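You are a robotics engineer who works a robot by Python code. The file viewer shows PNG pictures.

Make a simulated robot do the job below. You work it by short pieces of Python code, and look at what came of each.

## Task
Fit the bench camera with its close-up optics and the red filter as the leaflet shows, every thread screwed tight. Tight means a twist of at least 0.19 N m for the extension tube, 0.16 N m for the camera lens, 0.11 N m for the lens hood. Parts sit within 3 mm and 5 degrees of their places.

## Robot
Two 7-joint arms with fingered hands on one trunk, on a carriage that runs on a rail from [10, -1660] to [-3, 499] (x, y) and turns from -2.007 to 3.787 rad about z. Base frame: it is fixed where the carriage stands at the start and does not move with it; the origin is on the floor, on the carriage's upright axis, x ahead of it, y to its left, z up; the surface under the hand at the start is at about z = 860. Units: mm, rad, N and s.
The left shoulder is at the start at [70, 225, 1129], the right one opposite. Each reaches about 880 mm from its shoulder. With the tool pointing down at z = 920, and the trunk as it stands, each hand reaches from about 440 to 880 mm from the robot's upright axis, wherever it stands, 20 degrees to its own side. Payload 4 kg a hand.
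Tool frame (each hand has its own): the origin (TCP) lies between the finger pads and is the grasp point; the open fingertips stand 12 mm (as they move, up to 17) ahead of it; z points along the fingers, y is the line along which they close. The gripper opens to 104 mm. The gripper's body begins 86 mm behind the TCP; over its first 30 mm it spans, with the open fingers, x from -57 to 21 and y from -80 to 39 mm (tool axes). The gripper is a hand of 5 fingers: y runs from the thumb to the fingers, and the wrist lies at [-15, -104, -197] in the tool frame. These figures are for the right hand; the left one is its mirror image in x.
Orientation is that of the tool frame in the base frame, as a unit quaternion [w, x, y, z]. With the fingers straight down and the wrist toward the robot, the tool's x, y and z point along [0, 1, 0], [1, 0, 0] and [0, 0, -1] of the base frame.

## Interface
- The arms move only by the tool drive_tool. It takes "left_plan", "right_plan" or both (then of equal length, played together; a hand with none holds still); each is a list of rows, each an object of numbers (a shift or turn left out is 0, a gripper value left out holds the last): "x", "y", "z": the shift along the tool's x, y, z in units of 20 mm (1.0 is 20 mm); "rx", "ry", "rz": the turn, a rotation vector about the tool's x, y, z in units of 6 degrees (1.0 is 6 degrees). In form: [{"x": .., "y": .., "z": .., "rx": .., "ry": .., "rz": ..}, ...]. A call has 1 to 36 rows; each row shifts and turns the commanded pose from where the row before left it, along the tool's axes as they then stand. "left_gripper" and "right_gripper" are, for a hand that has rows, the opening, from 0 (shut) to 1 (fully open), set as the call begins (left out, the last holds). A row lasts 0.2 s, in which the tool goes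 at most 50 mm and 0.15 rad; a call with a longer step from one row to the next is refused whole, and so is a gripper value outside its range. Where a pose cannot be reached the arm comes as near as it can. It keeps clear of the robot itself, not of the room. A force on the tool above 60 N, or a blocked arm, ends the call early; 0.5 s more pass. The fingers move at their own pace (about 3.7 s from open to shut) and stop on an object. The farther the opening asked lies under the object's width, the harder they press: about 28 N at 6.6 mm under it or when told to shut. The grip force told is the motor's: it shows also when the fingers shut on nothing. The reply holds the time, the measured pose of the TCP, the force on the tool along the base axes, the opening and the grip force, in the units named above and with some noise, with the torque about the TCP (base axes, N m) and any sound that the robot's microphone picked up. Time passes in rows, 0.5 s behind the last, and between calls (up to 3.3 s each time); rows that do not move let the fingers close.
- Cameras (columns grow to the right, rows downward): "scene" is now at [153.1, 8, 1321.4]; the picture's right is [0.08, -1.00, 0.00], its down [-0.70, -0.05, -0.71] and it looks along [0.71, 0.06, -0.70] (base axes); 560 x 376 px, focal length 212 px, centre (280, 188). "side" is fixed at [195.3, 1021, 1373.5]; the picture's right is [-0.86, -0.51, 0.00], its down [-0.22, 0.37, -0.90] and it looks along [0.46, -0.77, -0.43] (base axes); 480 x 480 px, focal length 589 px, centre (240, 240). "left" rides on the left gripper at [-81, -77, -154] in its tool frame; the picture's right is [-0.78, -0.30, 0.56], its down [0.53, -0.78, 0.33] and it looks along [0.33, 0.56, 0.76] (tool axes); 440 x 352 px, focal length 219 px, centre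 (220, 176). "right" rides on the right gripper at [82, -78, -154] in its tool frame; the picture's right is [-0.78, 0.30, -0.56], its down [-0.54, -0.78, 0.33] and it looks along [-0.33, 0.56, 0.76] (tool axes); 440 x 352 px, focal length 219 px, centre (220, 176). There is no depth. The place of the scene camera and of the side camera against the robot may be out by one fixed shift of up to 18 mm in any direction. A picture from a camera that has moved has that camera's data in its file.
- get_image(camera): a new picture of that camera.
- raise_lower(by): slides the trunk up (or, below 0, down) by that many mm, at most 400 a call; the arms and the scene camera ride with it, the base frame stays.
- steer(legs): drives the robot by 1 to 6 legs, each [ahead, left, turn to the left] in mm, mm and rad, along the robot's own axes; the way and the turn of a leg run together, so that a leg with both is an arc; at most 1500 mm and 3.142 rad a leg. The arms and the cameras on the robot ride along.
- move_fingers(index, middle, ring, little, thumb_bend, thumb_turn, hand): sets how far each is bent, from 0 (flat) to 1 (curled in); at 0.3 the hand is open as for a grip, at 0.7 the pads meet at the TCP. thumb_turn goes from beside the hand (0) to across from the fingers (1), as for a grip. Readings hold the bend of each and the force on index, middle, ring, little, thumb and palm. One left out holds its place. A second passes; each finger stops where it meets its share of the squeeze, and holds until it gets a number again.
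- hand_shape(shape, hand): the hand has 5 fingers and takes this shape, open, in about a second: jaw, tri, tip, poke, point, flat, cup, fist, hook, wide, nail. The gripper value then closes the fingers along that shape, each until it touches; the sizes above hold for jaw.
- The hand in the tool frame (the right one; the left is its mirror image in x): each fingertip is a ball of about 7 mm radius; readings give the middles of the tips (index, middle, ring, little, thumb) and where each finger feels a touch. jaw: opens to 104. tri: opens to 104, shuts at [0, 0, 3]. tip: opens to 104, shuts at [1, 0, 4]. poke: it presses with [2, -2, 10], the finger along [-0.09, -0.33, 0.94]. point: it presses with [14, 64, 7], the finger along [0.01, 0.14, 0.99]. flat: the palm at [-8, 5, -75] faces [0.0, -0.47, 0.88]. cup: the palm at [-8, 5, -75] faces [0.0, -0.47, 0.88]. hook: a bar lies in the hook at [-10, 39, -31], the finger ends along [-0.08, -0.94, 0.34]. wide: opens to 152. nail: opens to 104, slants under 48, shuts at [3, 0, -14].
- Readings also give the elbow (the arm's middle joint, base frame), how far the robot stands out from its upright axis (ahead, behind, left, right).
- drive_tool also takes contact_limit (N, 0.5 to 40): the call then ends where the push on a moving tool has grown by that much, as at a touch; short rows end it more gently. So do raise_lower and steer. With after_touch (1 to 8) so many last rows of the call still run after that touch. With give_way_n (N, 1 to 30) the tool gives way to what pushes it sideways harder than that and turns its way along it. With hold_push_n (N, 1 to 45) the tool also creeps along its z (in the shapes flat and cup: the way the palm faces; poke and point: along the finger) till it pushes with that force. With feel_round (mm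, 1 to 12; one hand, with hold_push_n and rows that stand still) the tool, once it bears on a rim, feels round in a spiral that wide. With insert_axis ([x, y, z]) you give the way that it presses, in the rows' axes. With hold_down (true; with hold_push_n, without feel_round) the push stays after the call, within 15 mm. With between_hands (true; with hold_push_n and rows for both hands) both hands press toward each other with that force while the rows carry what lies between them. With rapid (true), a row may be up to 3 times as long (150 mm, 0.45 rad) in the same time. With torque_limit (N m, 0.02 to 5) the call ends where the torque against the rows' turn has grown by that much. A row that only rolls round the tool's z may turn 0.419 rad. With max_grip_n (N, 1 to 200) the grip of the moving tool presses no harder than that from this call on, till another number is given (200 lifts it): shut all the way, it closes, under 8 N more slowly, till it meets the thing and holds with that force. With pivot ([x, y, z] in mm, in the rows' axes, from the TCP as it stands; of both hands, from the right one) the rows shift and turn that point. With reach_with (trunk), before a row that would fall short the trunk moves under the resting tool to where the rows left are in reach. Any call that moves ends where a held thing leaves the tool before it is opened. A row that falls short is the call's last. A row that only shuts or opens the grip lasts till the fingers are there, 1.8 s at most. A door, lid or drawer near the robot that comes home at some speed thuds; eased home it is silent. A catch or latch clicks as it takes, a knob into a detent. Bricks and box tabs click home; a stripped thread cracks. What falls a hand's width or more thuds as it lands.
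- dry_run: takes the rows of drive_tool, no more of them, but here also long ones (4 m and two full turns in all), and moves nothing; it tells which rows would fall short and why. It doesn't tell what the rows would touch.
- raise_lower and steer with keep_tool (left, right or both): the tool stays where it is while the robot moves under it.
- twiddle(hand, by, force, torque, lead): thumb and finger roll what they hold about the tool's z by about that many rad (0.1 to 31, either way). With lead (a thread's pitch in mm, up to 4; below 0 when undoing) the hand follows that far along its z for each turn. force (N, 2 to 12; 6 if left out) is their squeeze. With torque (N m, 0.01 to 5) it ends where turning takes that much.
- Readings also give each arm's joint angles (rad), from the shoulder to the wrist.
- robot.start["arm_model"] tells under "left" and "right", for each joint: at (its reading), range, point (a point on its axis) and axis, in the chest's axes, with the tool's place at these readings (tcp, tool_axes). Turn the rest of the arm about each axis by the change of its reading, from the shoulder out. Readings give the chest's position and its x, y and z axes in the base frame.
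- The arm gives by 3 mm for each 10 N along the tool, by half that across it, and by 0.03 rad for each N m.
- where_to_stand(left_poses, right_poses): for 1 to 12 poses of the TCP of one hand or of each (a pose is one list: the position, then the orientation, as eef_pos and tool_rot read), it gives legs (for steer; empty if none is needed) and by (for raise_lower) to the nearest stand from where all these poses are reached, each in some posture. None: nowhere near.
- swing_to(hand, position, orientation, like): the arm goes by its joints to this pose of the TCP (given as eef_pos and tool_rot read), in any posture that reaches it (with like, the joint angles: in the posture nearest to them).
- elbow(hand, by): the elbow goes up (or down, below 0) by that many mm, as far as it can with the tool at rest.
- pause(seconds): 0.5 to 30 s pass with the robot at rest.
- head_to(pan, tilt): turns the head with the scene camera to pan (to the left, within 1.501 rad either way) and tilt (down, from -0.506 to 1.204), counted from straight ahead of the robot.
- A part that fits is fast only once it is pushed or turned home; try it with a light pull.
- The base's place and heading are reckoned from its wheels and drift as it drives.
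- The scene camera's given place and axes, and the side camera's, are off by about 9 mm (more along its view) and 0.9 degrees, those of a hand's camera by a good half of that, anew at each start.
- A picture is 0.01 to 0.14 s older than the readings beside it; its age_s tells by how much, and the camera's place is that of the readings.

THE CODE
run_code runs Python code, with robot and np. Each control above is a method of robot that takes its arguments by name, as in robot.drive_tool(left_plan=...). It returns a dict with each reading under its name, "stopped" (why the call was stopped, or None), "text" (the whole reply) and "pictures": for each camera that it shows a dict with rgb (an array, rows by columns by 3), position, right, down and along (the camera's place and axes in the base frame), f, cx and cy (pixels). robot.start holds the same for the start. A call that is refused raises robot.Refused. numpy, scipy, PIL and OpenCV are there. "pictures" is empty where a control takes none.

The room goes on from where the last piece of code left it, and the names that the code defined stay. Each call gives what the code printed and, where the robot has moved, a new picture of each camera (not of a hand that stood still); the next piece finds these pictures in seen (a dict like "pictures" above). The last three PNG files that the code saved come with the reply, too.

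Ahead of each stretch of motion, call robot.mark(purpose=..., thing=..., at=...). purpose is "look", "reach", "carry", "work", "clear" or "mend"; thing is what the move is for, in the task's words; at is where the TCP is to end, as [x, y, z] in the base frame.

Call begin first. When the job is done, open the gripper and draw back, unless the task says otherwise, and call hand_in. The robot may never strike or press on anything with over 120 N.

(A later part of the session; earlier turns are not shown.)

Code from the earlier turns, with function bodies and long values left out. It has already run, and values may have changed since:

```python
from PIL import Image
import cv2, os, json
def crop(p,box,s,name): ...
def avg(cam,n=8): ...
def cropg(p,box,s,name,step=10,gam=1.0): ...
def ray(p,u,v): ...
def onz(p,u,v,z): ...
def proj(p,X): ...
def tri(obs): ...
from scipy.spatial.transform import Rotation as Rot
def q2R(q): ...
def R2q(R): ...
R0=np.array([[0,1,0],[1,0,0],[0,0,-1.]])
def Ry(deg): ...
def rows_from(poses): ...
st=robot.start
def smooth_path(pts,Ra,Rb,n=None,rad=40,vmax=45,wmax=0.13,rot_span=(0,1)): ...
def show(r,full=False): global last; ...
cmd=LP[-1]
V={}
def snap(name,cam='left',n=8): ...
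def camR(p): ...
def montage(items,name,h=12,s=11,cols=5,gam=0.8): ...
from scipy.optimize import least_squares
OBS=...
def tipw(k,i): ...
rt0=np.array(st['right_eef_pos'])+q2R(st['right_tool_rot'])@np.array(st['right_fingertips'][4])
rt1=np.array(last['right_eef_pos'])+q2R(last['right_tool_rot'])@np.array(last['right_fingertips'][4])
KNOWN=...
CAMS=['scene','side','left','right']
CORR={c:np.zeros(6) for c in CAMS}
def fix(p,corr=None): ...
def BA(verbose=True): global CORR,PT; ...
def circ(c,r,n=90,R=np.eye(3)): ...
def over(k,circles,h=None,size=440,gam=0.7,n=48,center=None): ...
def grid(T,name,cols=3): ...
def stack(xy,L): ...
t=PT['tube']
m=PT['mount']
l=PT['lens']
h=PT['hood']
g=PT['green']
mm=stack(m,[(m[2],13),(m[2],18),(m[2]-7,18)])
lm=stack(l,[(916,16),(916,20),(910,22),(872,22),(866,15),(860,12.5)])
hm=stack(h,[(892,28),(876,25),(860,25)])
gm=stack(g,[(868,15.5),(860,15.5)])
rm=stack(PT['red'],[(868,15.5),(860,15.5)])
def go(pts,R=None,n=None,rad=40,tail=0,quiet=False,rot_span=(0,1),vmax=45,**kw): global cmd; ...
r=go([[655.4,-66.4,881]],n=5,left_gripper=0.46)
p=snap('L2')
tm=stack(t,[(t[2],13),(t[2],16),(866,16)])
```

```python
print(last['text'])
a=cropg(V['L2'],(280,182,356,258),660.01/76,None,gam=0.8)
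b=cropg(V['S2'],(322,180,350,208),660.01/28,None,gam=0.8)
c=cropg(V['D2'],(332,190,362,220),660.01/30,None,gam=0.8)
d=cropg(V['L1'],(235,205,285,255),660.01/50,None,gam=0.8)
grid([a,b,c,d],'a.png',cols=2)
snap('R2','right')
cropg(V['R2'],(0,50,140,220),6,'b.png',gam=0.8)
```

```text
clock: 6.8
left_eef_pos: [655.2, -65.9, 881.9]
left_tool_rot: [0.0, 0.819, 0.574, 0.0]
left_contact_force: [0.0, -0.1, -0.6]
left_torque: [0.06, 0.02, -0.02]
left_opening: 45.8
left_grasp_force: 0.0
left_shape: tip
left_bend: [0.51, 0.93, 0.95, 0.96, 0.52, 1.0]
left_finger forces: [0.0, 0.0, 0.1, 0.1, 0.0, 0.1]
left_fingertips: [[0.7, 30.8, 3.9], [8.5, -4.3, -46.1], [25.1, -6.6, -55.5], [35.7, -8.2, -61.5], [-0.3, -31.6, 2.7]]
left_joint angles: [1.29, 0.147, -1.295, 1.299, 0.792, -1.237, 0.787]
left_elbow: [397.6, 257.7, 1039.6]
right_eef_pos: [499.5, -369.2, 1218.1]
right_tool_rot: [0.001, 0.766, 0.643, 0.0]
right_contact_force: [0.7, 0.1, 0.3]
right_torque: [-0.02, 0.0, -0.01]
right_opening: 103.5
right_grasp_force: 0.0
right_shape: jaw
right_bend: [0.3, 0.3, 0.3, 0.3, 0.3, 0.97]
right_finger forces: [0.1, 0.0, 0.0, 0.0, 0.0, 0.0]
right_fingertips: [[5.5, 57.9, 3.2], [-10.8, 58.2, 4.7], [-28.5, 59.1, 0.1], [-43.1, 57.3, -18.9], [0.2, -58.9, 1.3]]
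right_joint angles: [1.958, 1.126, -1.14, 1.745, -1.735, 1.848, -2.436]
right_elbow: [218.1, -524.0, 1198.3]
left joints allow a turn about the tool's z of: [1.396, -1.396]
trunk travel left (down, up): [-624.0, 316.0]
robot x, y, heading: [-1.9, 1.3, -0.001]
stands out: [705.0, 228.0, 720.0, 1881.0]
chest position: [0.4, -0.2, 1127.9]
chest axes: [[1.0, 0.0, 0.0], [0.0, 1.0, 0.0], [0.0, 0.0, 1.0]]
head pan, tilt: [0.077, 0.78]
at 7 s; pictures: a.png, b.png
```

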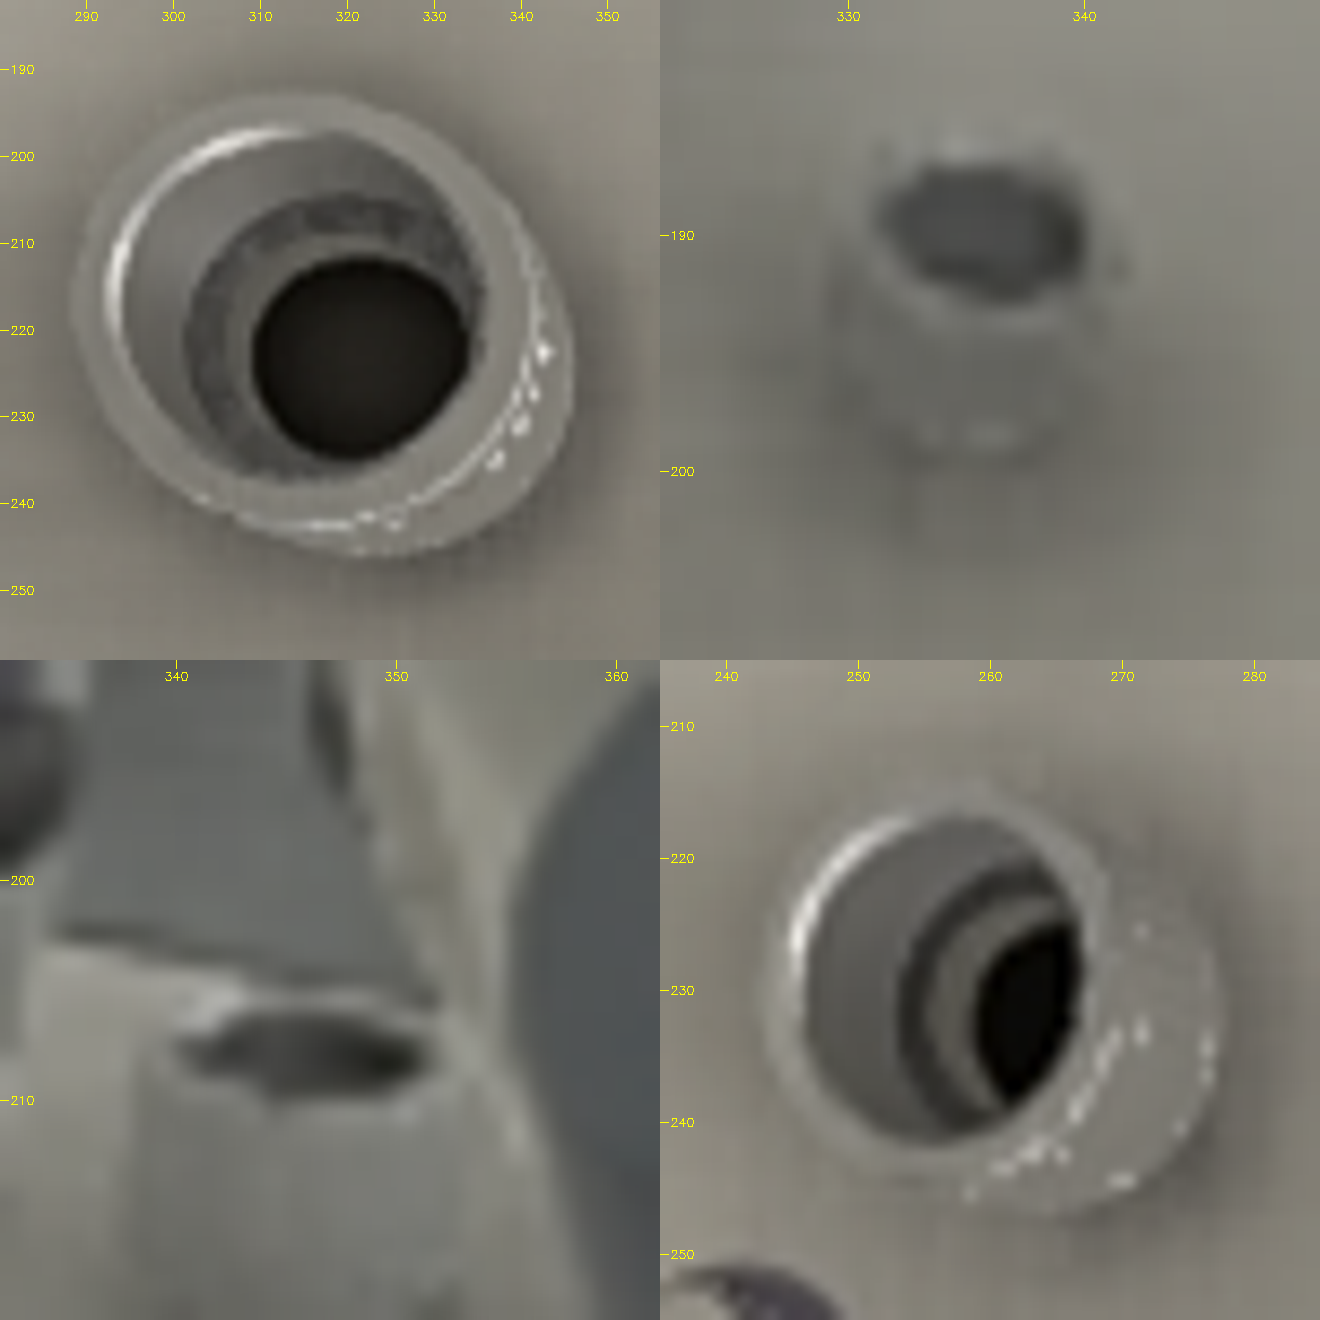

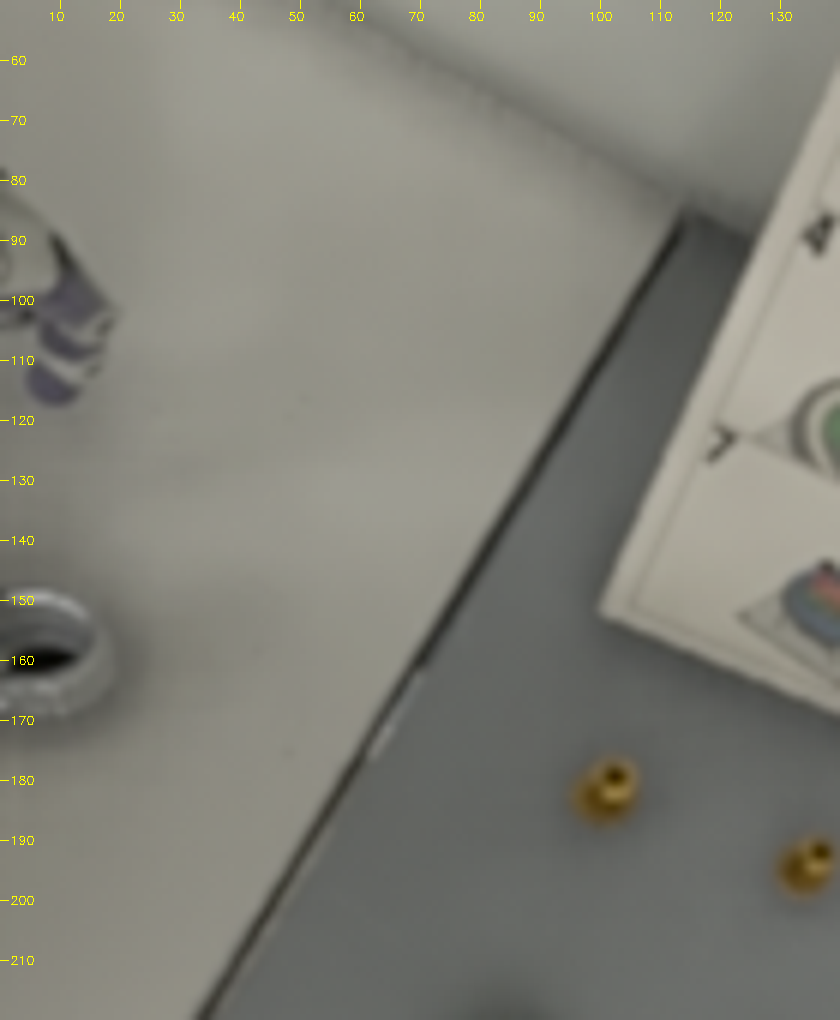

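```python
from scipy.ndimage import map_coordinates, gaussian_filter1d
def edges(k,c,r,pol,w=2.0,n=72,angs=None,chan=None,minc=2.0,R=np.eye(3)):
    q=fix(V[k]); g=q['fl'].mean(2) if chan is None else q['fl']@np.array(chan,float)
    out=[]; rs=np.linspace(r-w,r+w,41)
    for a in (np.linspace(0,360,n,endpoint=False) if angs is None else angs):
        d=R@np.array([np.cos(np.radians(a)),np.sin(np.radians(a)),0]); uv=proj(q,np.array(c)+rs[:,None]*d)
        v=map_coordinates(g,[uv[:,1]-.5,uv[:,0]-.5],order=3,mode='nearest'); dv=pol*np.gradient(gaussian_filter1d(v,1.5),np.linalg.norm(uv[1]-uv[0]))
        i=np.argmax(dv)
        if 2<i<38 and dv[i]>minc: out.append(uv[i])
    return np.array(out)
def fitc(k,E,z,r=None):
    q=fix(V[k]); X=np.array([onz(q,u,v,z)[:2] for u,v in E])
    f=lambda x: np.linalg.norm(X-x[:2],axis=1)-(x[2] if r is None else r)
    s=least_squares(f,np.r_[X.mean(0),15],loss='soft_l1',f_scale=0.15)
    return np.r_[s.x[:2],z],(s.x[2] if r is None else r),np.median(np.abs(s.fun)),len(X)
c0=onz(fix(V['L2']),314.3,217.5,886.4); print(c0)
E=edges('L2',c0,13,+1,w=1.3); c1=fitc('L2',E,886.4); print(c1,proj(fix(V['L2']),c1[0]))
print(tri([(fix(V['L2']),314.3,217.5),(fix(V['S2']),335.6,189.6),(fix(V['D2']),345.8,207.8)]))
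tm=stack(c0,[(886.4,13.3),(886.4,16),(866.4,16)])
grid([over('L2',tm,size=660),over('S2',tm,size=660)],'a.png',cols=2)
montage([('L2',*proj(fix(V['L2']),PT['gLL'])[0].round(1)),('L2',*proj(fix(V['L2']),tipw('L2',0))[0].round(1)),('L2',*proj(fix(V['L2']),tipw('L2',4))[0].round(1))],'b.png',cols=3,h=15,s=14)
```

```text
[ 602.14825113 -117.26041415  886.4       ]
(array([ 602.74350094, -117.31390125,  886.4       ]), np.float64(12.925501343899853), np.float64(0.19106518598870004), 72) [[313.6244388  216.83622676]]
(array([ 602. , -116.7,  886. ]), [0.6, 0.7, 0.4])
at 7 s; pictures: a.png, b.png
```

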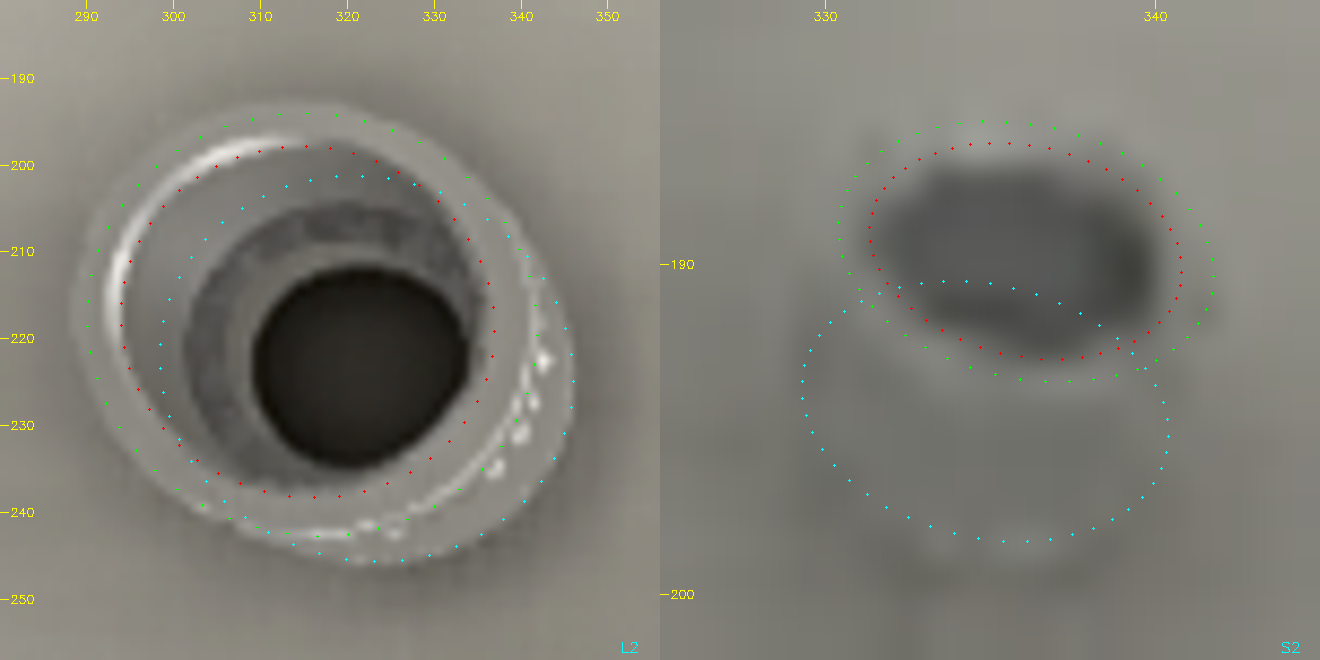

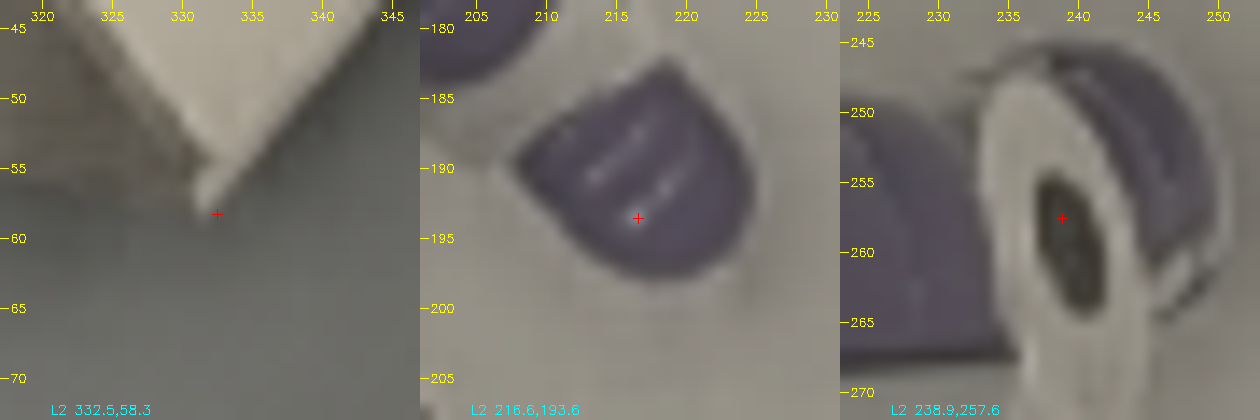

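```python
OFF0=np.array([-82.0,-77.0,-152.9])
RC0=Rot.from_matrix([Ry(a).T@camR(V[k]) for k,a in(('L0',0),('L1',-20),('L2',-20))]).mean().as_matrix()
def regularize(k,c,usecmd=True):
    p=V[k]
    if 'raw' not in p: p['raw']=(np.array(p['position']),camR(p),p['tcp'].copy(),p['R'].copy())
    pos,Rm,tcp,Rt=p['raw']; p['cmd']=(np.array(c[0],float),c[1])
    Rs=[Rm@RC0.T,Rt]+([c[1]] if usecmd else [])
    Rr=Rot.from_matrix(Rs).mean().as_matrix()
    Ts=[pos-Rr@OFF0,tcp]+([np.array(c[0])] if usecmd else [])
    T=np.mean(Ts,0); p['tcp'],p['R']=T,Rr; p['position']=T+Rr@OFF0; p['right'],p['down'],p['along']=(Rr@RC0).T
    print(k,'T',T.round(2),'cam/read/cmd',[(x-T).round(1).tolist() for x in Ts],[np.degrees(Rot.from_matrix(x@c[1].T).as_rotvec()).round(2).tolist() for x in Rs[:2]])
regularize('L0',([458.2,425.1,1216.7],R0));regularize('L1',([654,-67,950],Ry(-20)));regularize('L2',cmd)
TIPS=[('L1','L1',0,216.2,186.6,0.6),('L1','L1',4,241.5,261,1.0),('L0','L0',0,213.8,166.8,1.0),('L0','L0',4,252,295,1.5),
('D1','L1',0,304.2,179.7,0.5),('D1','L1',4,329.8,188.7,0.6),('S1','L1',0,323.6,153.7,0.6),('S1','L1',4,316,168.0,0.6),
('D0','L0',4,362.5,123.6,1),('D0','L0',0,268.7,110.5,1),('S0','L0',0,50.7,68.5,1.5),
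('L2','L2',0,217.8,191.2,0.6),('L2','L2',4,240.2,255.3,1.0),('D2','L2',0,303.1,210.0,0.5),('D2','L2',4,324.6,218.8,0.6),('S2','L2',4,313.9,185.4,0.5)]
def mkknown():
    global KNOWN
    KNOWN=[(a,tipw(b,i),u,v,s) for a,b,i,u,v,s in TIPS]+[('S0',rt0,342.2,62.5,0.8),('D1',rt1,470.2,42.2,0.7)]
mkknown()
OBS['tube2']=[('L2',314.0,217.1,0.5),('S2',335.6,189.6),('D2',345.8,207.8)]
OBS['gLL'].append(('L2',332.2,58.6,0.6))
BA()
def intool(k,X): return V[k]['R'].T@(np.array(X)-V[k]['tcp'])
c0=onz(fix(V['L2']),314.0,217.1,PT['tube'][2]); d=intool('L2',c0); print(c0,d)
```

```text
L0 T [ 458.39  424.88 1216.4 ] cam/read/cmd [[0.3, -0.3, -0.6], [-0.1, 0.1, 0.3], [-0.2, 0.2, 0.3]] [[0.01, 0.0, -0.12], [0.0, 0.0, 0.0]]
L1 T [653.63 -67.06 950.09] cam/read/cmd [[-0.3, 0.4, 0.1], [-0.0, -0.4, 0.0], [0.4, 0.1, -0.1]] [[0.04, 0.08, 0.06], [0.0, 0.0, 0.05]]
L2 T [655.38 -66.39 881.58] cam/read/cmd [[0.2, -0.5, 0.3], [-0.2, 0.5, 0.3], [0.0, -0.0, -0.6]] [[-0.05, -0.08, 0.07], [0.0, 0.0, 0.05]]
26.664806012613504 [('gLL', 'L1', [-0.1, 0.5]), ('gLL', 'L2', [0.2, -1.3]), ('lLR', 'S0', [0.0, 0.6]), ('known', 'L1', [0.5, 0.4]), ('known', 'L1', [-0.4, -0.1]), ('known', 'L0', [1.4, -0.3]), ('known', 'L0', [0.6, -2.9]), ('known', 'D1', [-0.0, 0.2]), ('known', 'D1', [-0.8, -0.7]), ('known', 'S1', [0.2, 0.6]), ('known', 'S1', [0.4, -0.2]), ('known', 'D0', [-0.0, -0.0]), ('known', 'D0', [0.1, 0.4]), ('known', 'S0', [-1.9, 0.3]), ('known', 'L2', [-0.4, 0.6]), ('known', 'L2', [-0.3, -0.1]), ('known', 'D2', [0.1, 0.0]), ('known', 'D2', [-0.1, -0.7]), ('known', 'S2', [0.1, -0.7]), ('known', 'S0', [-0.3, -0.3]), ('known', 'D1', [0.4, -0.4])]
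scene [ 3.57 -2.49  8.79  0.12 -0.43 -0.05] [2.14 3.03 1.17 0.29 0.18 0.11]
side [-4.32  5.14 -2.42  0.16  0.42  0.07] [1.44 1.73 3.15 0.08 0.07 0.15]
left [-4.57 -2.42 -2.16  0.08 -0.38  0.07] [0.59 0.76 0.92 0.17 0.13 0.12]
right [ 4.34 -4.33 -7.74  0.65  0.27 -0.01] [2.61 2.74 1.49 0.27 0.28 0.18]
mount [591.7 252.6 929.8] [0.9 0.8 1. ]
tube [655.5 -66.7 886.4] [0.6 0.5 0.8]
hood [550.3  59.3 893.1] [0.7 0.8 0.9]
lens [563.1 397.  916.1] [1.  0.9 1.2]
red [668.1 196.9 864.1] [1.1 1.  1.2]
green [540.3 462.9 863.7] [1.1 1.1 1.4]
sFL [621.8 303.3 869.1] [1.2 1.1 1.4]
sFR [622.7 203.1 867.3] [1.4 1.  2. ]
sNR [562.2 203.  868.5] [0.9 0.9 1.2]
sNL [561.8 302.5 868.5] [1.  0.9 1.2]
bush [ 625.9 -272.4  885.2] [0.6 0.8 1. ]
gLL [ 694.3 -242.3  861.1] [0.8 0.8 1.1]
lLR [671.1 300.5 863.9] [1.2 1.  1.3]
gTL [ 846.  -241.  1123.7] [4.  1.3 2.1]
tube2 [ 601.8 -115.9  886.4] [0.6 0.5 1. ]
[ 601.77608838 -115.94009473  886.42242394] [-64.87620078 -33.46237126  -4.8545895 ]
at 7 s; pictures: none, as the robot has not moved
```

```python
tg=np.array([601.9,-116.0,881.0])
robot.mark(purpose='reach',thing='extension tube',at=tg.tolist())
via=tg+cmd[1]@np.array([38,0,0])
r=go([via,tg],n=9,rad=25,left_gripper=0.54)
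p=snap('L3'); regularize('L3',cmd); snap('D3','side'); snap('S3','scene')
t=PT['tube2'];tm=stack(t,[(t[2],13.2),(t[2],16),(866.4,16)])
grid([over('L3',tm,h=45,size=660),over('S3',tm,h=20,size=660)],'a.png',cols=2)
E=edges('L3',t,13,+1,w=1.5); c1=fitc('L3',E,t[2]); print(c1,intool('L3',c1[0]))
```

```text
clock: 8.9
left_eef_pos: [601.8, -114.8, 882.8]
left_tool_rot: [0.0, 0.819, 0.574, 0.0]
left_contact_force: [0.5, 0.5, -0.3]
left_torque: [-0.01, 0.04, 0.01]
left_opening: 57.1
left_grasp_force: 0.0
left_bend: [0.48, 0.93, 0.95, 0.96, 0.48, 1.0]
left_finger forces: [0.0, 0.0, 0.0, 0.0, 0.0, 0.0]
left_fingertips: [[-0.1, 33.7, 3.7], [8.5, -4.3, -46.1], [25.1, -6.6, -55.5], [35.7, -8.2, -61.5], [0.0, -36.3, 3.1]]
left_joint angles: [1.267, 0.073, -1.316, 1.41, 0.714, -1.346, 0.939]
left joints allow a turn about the tool's z of: [1.745, -1.222]
chest position: [0.4, -0.3, 1127.9]
stopped None cmd [ 601.9 -116.   881. ] err [-0.1  1.2  1.8]
L3 T [ 601.89 -115.26  882.33] cam/read/cmd [[0.1, 0.3, 0.9], [-0.1, 0.5, 0.5], [0.0, -0.7, -1.3]] [[-0.04, -0.0, 0.02], [0.0, 0.0, 0.05]]
(array([ 601.73956289, -115.8106588 ,  886.443363  ]), np.float64(12.936431746339764), np.float64(0.17379482611184116), 72) [-0.57390476  0.04419794 -4.11314199]
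at 9 s; pictures: scene, left, side, a.png
```

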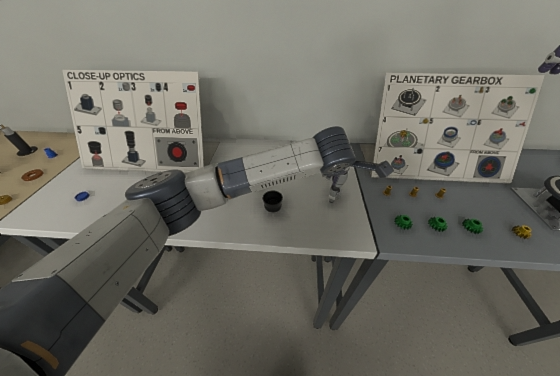

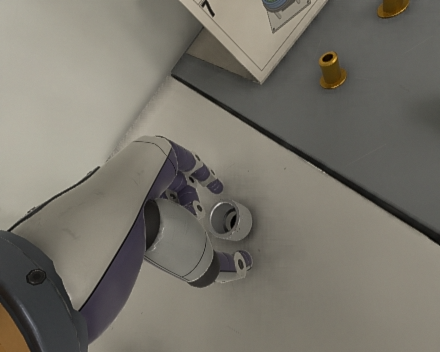

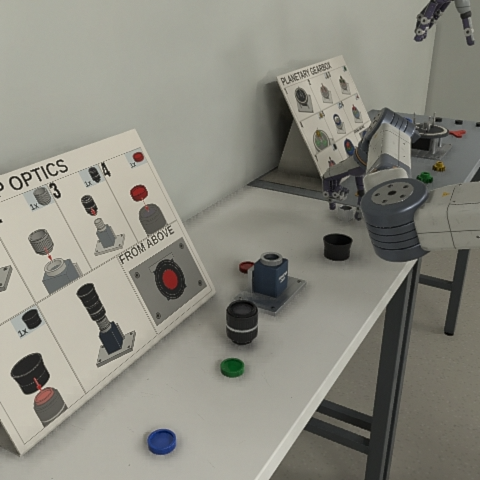

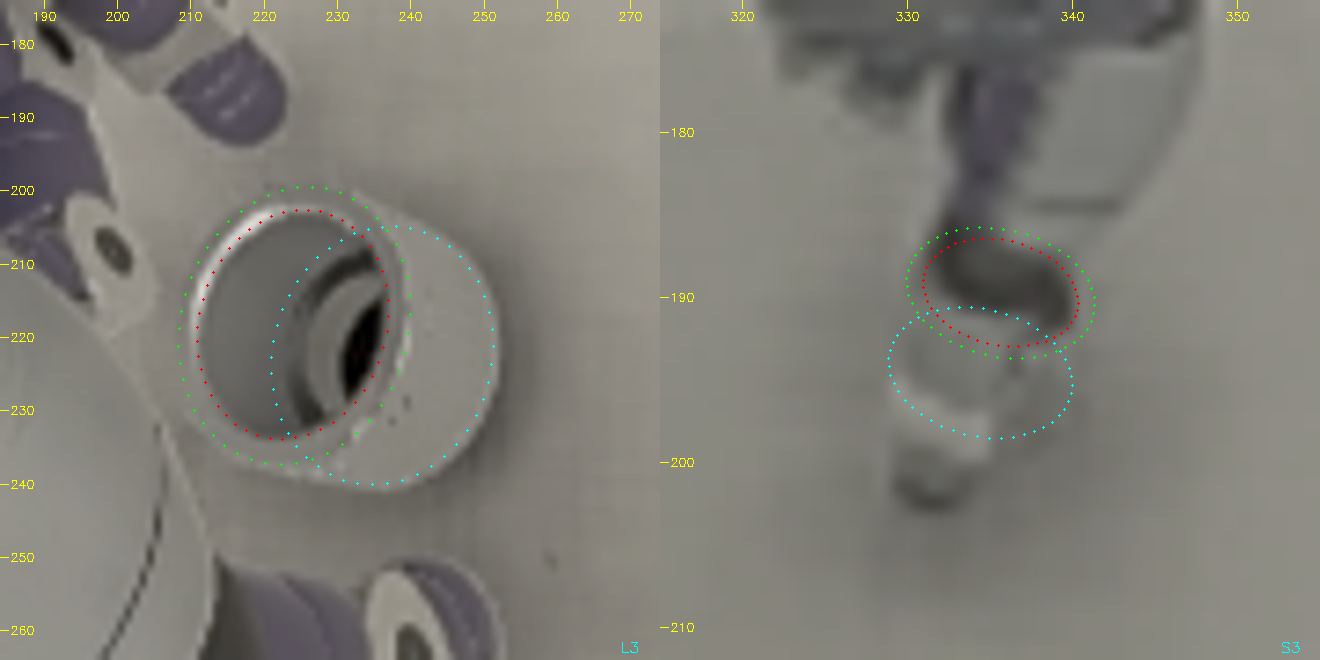

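```python
cmd=(V['L3']['tcp'].copy(),cmd[1])
r=go([cmd[0]+cmd[1]@np.array([-0.5,0,1.3])],n=2,tail=5,left_gripper=0.0,max_grip_n=8)
p=snap('L4'); regularize('L4',cmd)
grid([over('L4',tm,h=45,size=880)],'a.png',cols=1)
E=edges('L4',t,13,+1,w=1.5); c1=fitc('L4',E,t[2]); print(c1,intool('L4',c1[0]))
```

```text
clock: 11.8
left_eef_pos: [602.0, -115.8, 880.9]
left_tool_rot: [0.0, 0.819, 0.574, 0.0]
left_contact_force: [0.1, 0.1, 1.5]
left_mean force: [0.03, -0.31, 0.98]
left_torque: [0.04, -0.03, -0.02]
left_opening: 25.3
left_grasp_force: 7.9
left_bend: [0.6, 1.0, 1.0, 1.0, 0.59, 1.0]
left_finger forces: [8.2, 0.1, 0.0, 0.0, 8.3, 0.0]
left_fingertips: [[0.8, 19.3, 4.4], [8.8, -1.1, -57.8], [24.5, -4.9, -64.9], [37.3, -6.4, -69.2], [-0.3, -23.6, 3.4]]
left_touch: [[0.6, 15.0, 4.5], -, -, -, [-1.2, -17.6, 3.5]]
left_joint angles: [1.264, 0.073, -1.318, 1.41, 0.712, -1.344, 0.939]
left joints allow a turn about the tool's z of: [1.745, -1.222]
chest position: [0.2, -0.2, 1127.9]
stopped None cmd [ 601.7 -115.7  881. ] err [ 0.3 -0.1 -0.1]
L4 T [ 602.2  -115.98  881.1 ] cam/read/cmd [[0.7, -0.4, 0.3], [-0.2, 0.2, -0.2], [-0.5, 0.3, -0.1]] [[0.05, -0.1, -0.01], [0.0, 0.0, 0.05]]
(array([ 601.80466428, -115.65123181,  886.443363  ]), np.float64(12.835289331682002), np.float64(0.12106247235567658), 71) [ 0.17645359 -0.48141573 -5.3430622 ]
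at 12 s; pictures: scene, left, side, a.png
```

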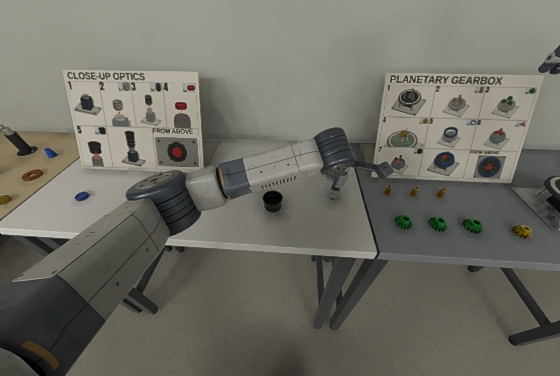

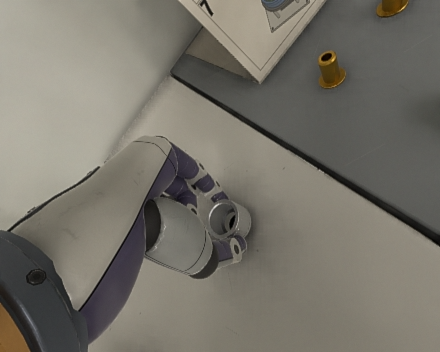

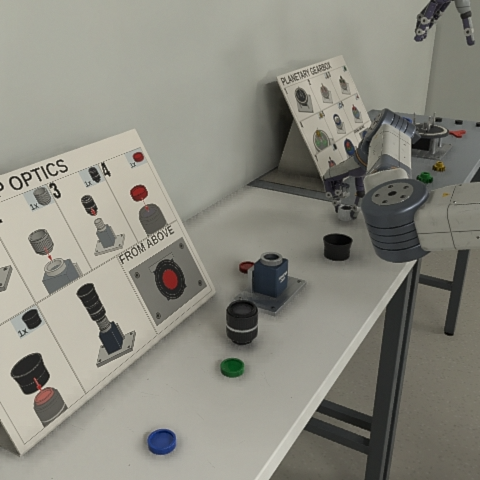

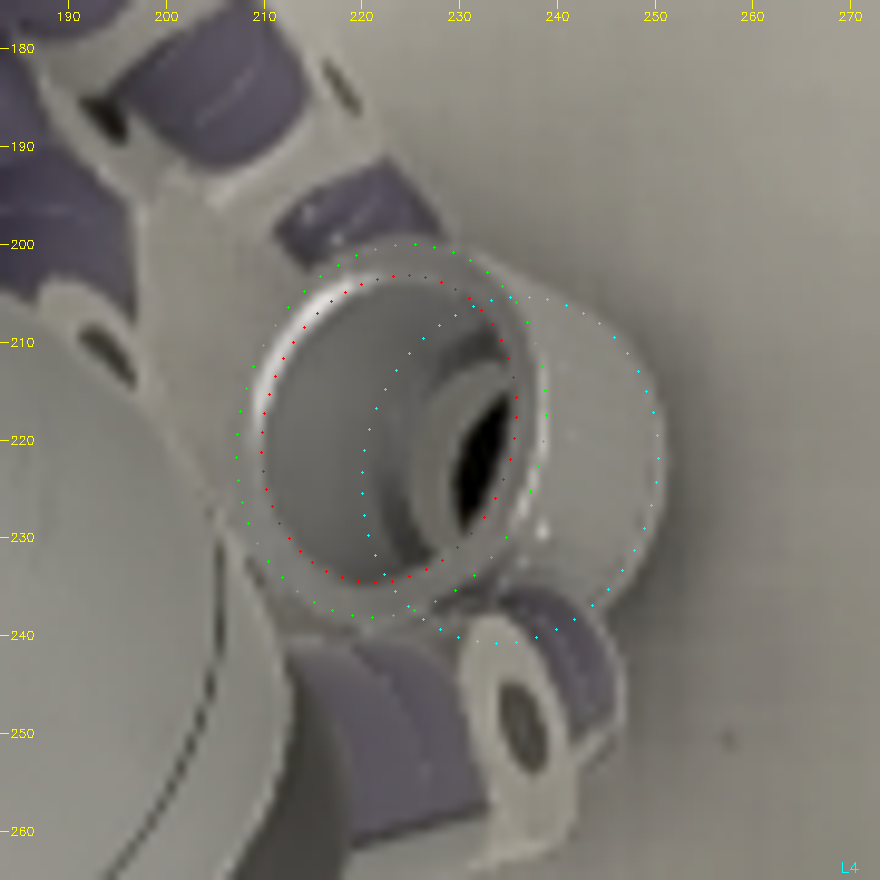

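```python
cmd=(V['L4']['tcp'].copy(),cmd[1])
m=PT['mount']
robot.mark(purpose='carry',thing='extension tube',at=[float(m[0]),float(m[1]),949.0])
r=go([[602,-116,988],[m[0],m[1],988]],R=Ry(0),rad=80,vmax=40,rot_span=(0.1,1))
p=snap('L5'); regularize('L5',cmd); snap('D5','side'); snap('S5','scene')
def held(k,off,L,Rt=np.eye(3)): # circles of a held part, z along the tool
    q=V[k]; return [(q['tcp']+q['R']@(np.array(off)+Rt@np.array([0,0,z])),r,q['R']@Rt) for z,r in L]
mm=stack(m,[(m[2],13),(m[2],18),(m[2]-7,18)])
hh=held('L5',[0.2,-0.5,-5.3],[(0,13),(20,16),(26,12.5)])
grid([over('L5',mm+hh,size=660),over('D5',mm+hh,size=660),over('S5',mm+hh,size=660)],'a.png',cols=2)
```

```text
clock: 15.8
left_eef_pos: [592.1, 253.1, 986.5]
left_tool_rot: [0.0, 0.708, 0.706, -0.001]
left_contact_force: [-0.6, 0.0, -0.1]
left_torque: [-0.01, -0.02, 0.03]
left_opening: 25.3
left_grasp_force: 7.9
left_bend: [0.6, 1.0, 1.0, 1.0, 0.59, 1.0]
left_finger forces: [8.3, 0.0, 0.0, 0.0, 8.3, 0.0]
left_fingertips: [[0.8, 19.3, 4.4], [8.9, -3.4, -58.8], [24.5, -4.9, -64.9], [37.3, -5.3, -69.9], [-0.3, -23.6, 3.4]]
left_touch: [[-0.3, 14.8, 3.3], -, -, -, [-1.2, -17.4, 3.2]]
left_joint angles: [1.274, 0.932, -1.018, 1.876, 1.009, -1.482, 0.813]
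left joints allow a turn about the tool's z of: [3.316, -2.618]
chest position: [0.5, -0.2, 1127.8]
stopped None cmd [591.7 252.6 988. ] err [ 0.4  0.5 -1.5]
L5 T [591.95 252.6  987.27] cam/read/cmd [[0.1, -0.5, 0.0], [0.1, 0.5, -0.8], [-0.2, -0.0, 0.7]] [[-0.19, 0.04, -0.34], [-0.08, 0.08, -0.16]]
at 16 s; pictures: scene, left, side, a.png
```

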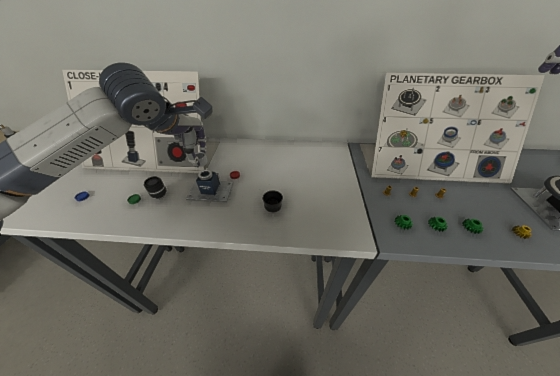

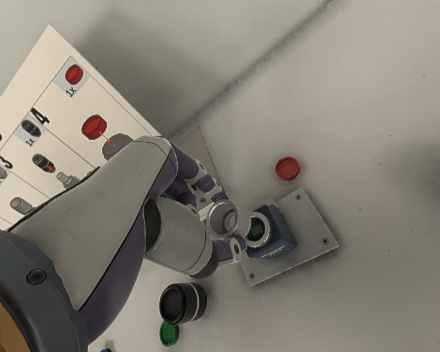

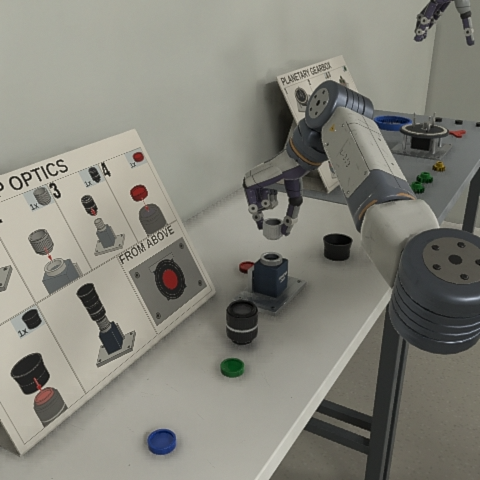

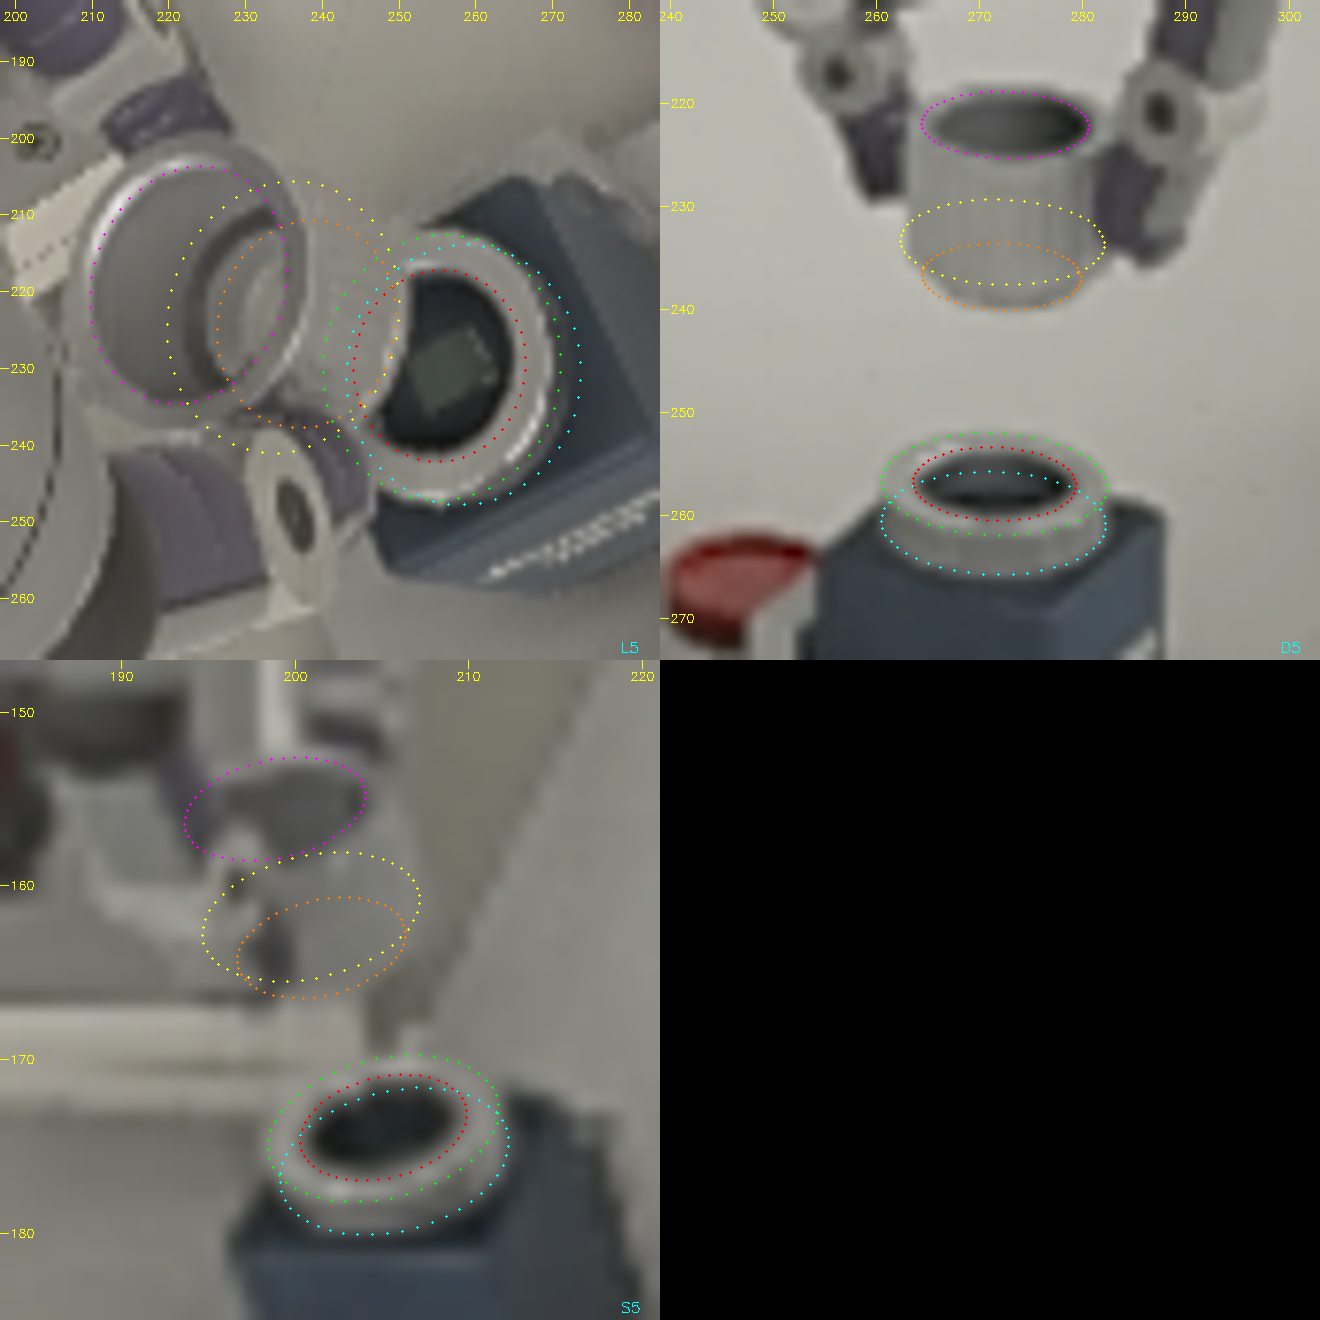

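```python
def blob(k,u,v,h=3,pol=-1):
    g=V[k]['fl'].mean(2); 
    for it in range(3):
        iu,iv=int(u),int(v); w=g[iv-h:iv+h+1,iu-h:iu+h+1]; bg=np.median(np.r_[w[0],w[-1],w[:,0],w[:,-1]])
        w=np.clip(pol*(w-bg),0,None); w=np.clip(w-0.3*w.max(),0,None); yy,xx=np.mgrid[iv-h:iv+h+1,iu-h:iu+h+1]+0.5
        u,v=(w*xx).sum()/w.sum(),(w*yy).sum()/w.sum()
    return round(float(u),2),round(float(v),2)
it=[]
for n in('sFR','sNR','sNL'):
    uv=proj(fix(V['L5']),PT[n])[0]; b=blob('L5',*uv,h=4); print(n,uv.round(1),b); OBS[n]=[o for o in OBS[n] if o[0]!='L5']+[('L5',*b,0.25)]; it.append(('L5',*b))
angs=np.arange(150,400,5)
E=edges('L5',m+[0,1,0],12.5,+1,w=2,angs=angs,minc=15); c1=fitc('L5',E,m[2]); uvm=proj(fix(V['L5']),c1[0])[0]; print(c1,uvm)
E0=edges('L0',m,12.5,+1,w=3,minc=15); c2=fitc('L0',E0,m[2]); uv0=proj(fix(V['L0']),c2[0])[0]; print(c2,uv0)
E0=edges('D5',m,12.5,+1,w=4,minc=10); c3=fitc('D5',E0,m[2]); uvd=proj(fix(V['D5']),c3[0])[0]; print(c3,uvd)
E0=edges('S5',m,12.5,+1,w=4,minc=10); c4=fitc('S5',E0,m[2]); uvs=proj(fix(V['S5']),c4[0])[0]; print(c4,uvs)
ht=hh[0][0]
E0=edges('D5',ht,12.5,+1,w=4,minc=5); c5=fitc('D5',E0,ht[2]); uvtd=proj(fix(V['D5']),c5[0])[0]; print(c5,uvtd,ht)
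E0=edges('L5',ht,13,+1,w=1.5,minc=3); c6=fitc('L5',E0,ht[2]); uvtl=proj(fix(V['L5']),c6[0])[0]; print(c6,uvtl)
montage(it,'b.png',cols=3)
l=PT['lens']
grid([over('L5',stack(c1[0],[(m[2],c1[1]),(m[2],18)]),size=660),over('L5',stack(PT['red'],[(868,16),(860,16)]),size=660),over('L5',stack(l,[(916,16.5),(916,20),(911,23),(872,23)]),size=660,gam=0.5),over('L5',stack(PT['green'],[(868,16),(860,16)]),size=660)],'a.png',cols=2)
```

```text
sFR [299.3 197.1] (298.41, 197.24)
sNR [325.7 241.5] (325.29, 241.34)
sNL [252.7 275.8] (252.11, 276.01)
(array([592.66157394, 253.57073461, 929.84746015]), np.float64(12.693401217510738), np.float64(0.0606975623349042), 42) [253.85290903 229.05367239]
(array([591.7177062 , 252.71609844, 929.84746015]), np.float64(12.286145387131395), np.float64(0.22696418653813755), 72) [355.22425002 143.46622791]
(array([591.49824626, 252.70207509, 929.84746015]), np.float64(11.914909039171345), np.float64(0.3682392138315418), 72) [271.54438863 256.94803945]
(array([591.53285764, 252.91513709, 929.84746015]), np.float64(11.940336763698406), np.float64(0.2401018522508993), 72) [204.97017448 173.92671344]
(array([590.68696447, 252.13852183, 992.57237429]), np.float64(12.843633284599361), np.float64(0.35902099846086877), 72) [273.12528348 222.05081643] [591.45679662 252.81154008 992.57237429]
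(array([591.34888226, 252.5241788 , 992.57237429]), np.float64(12.988154000288734), np.float64(0.13072922123195774), 66) [222.41599912 218.73103936]
at 16 s; pictures: b.png, a.png
```

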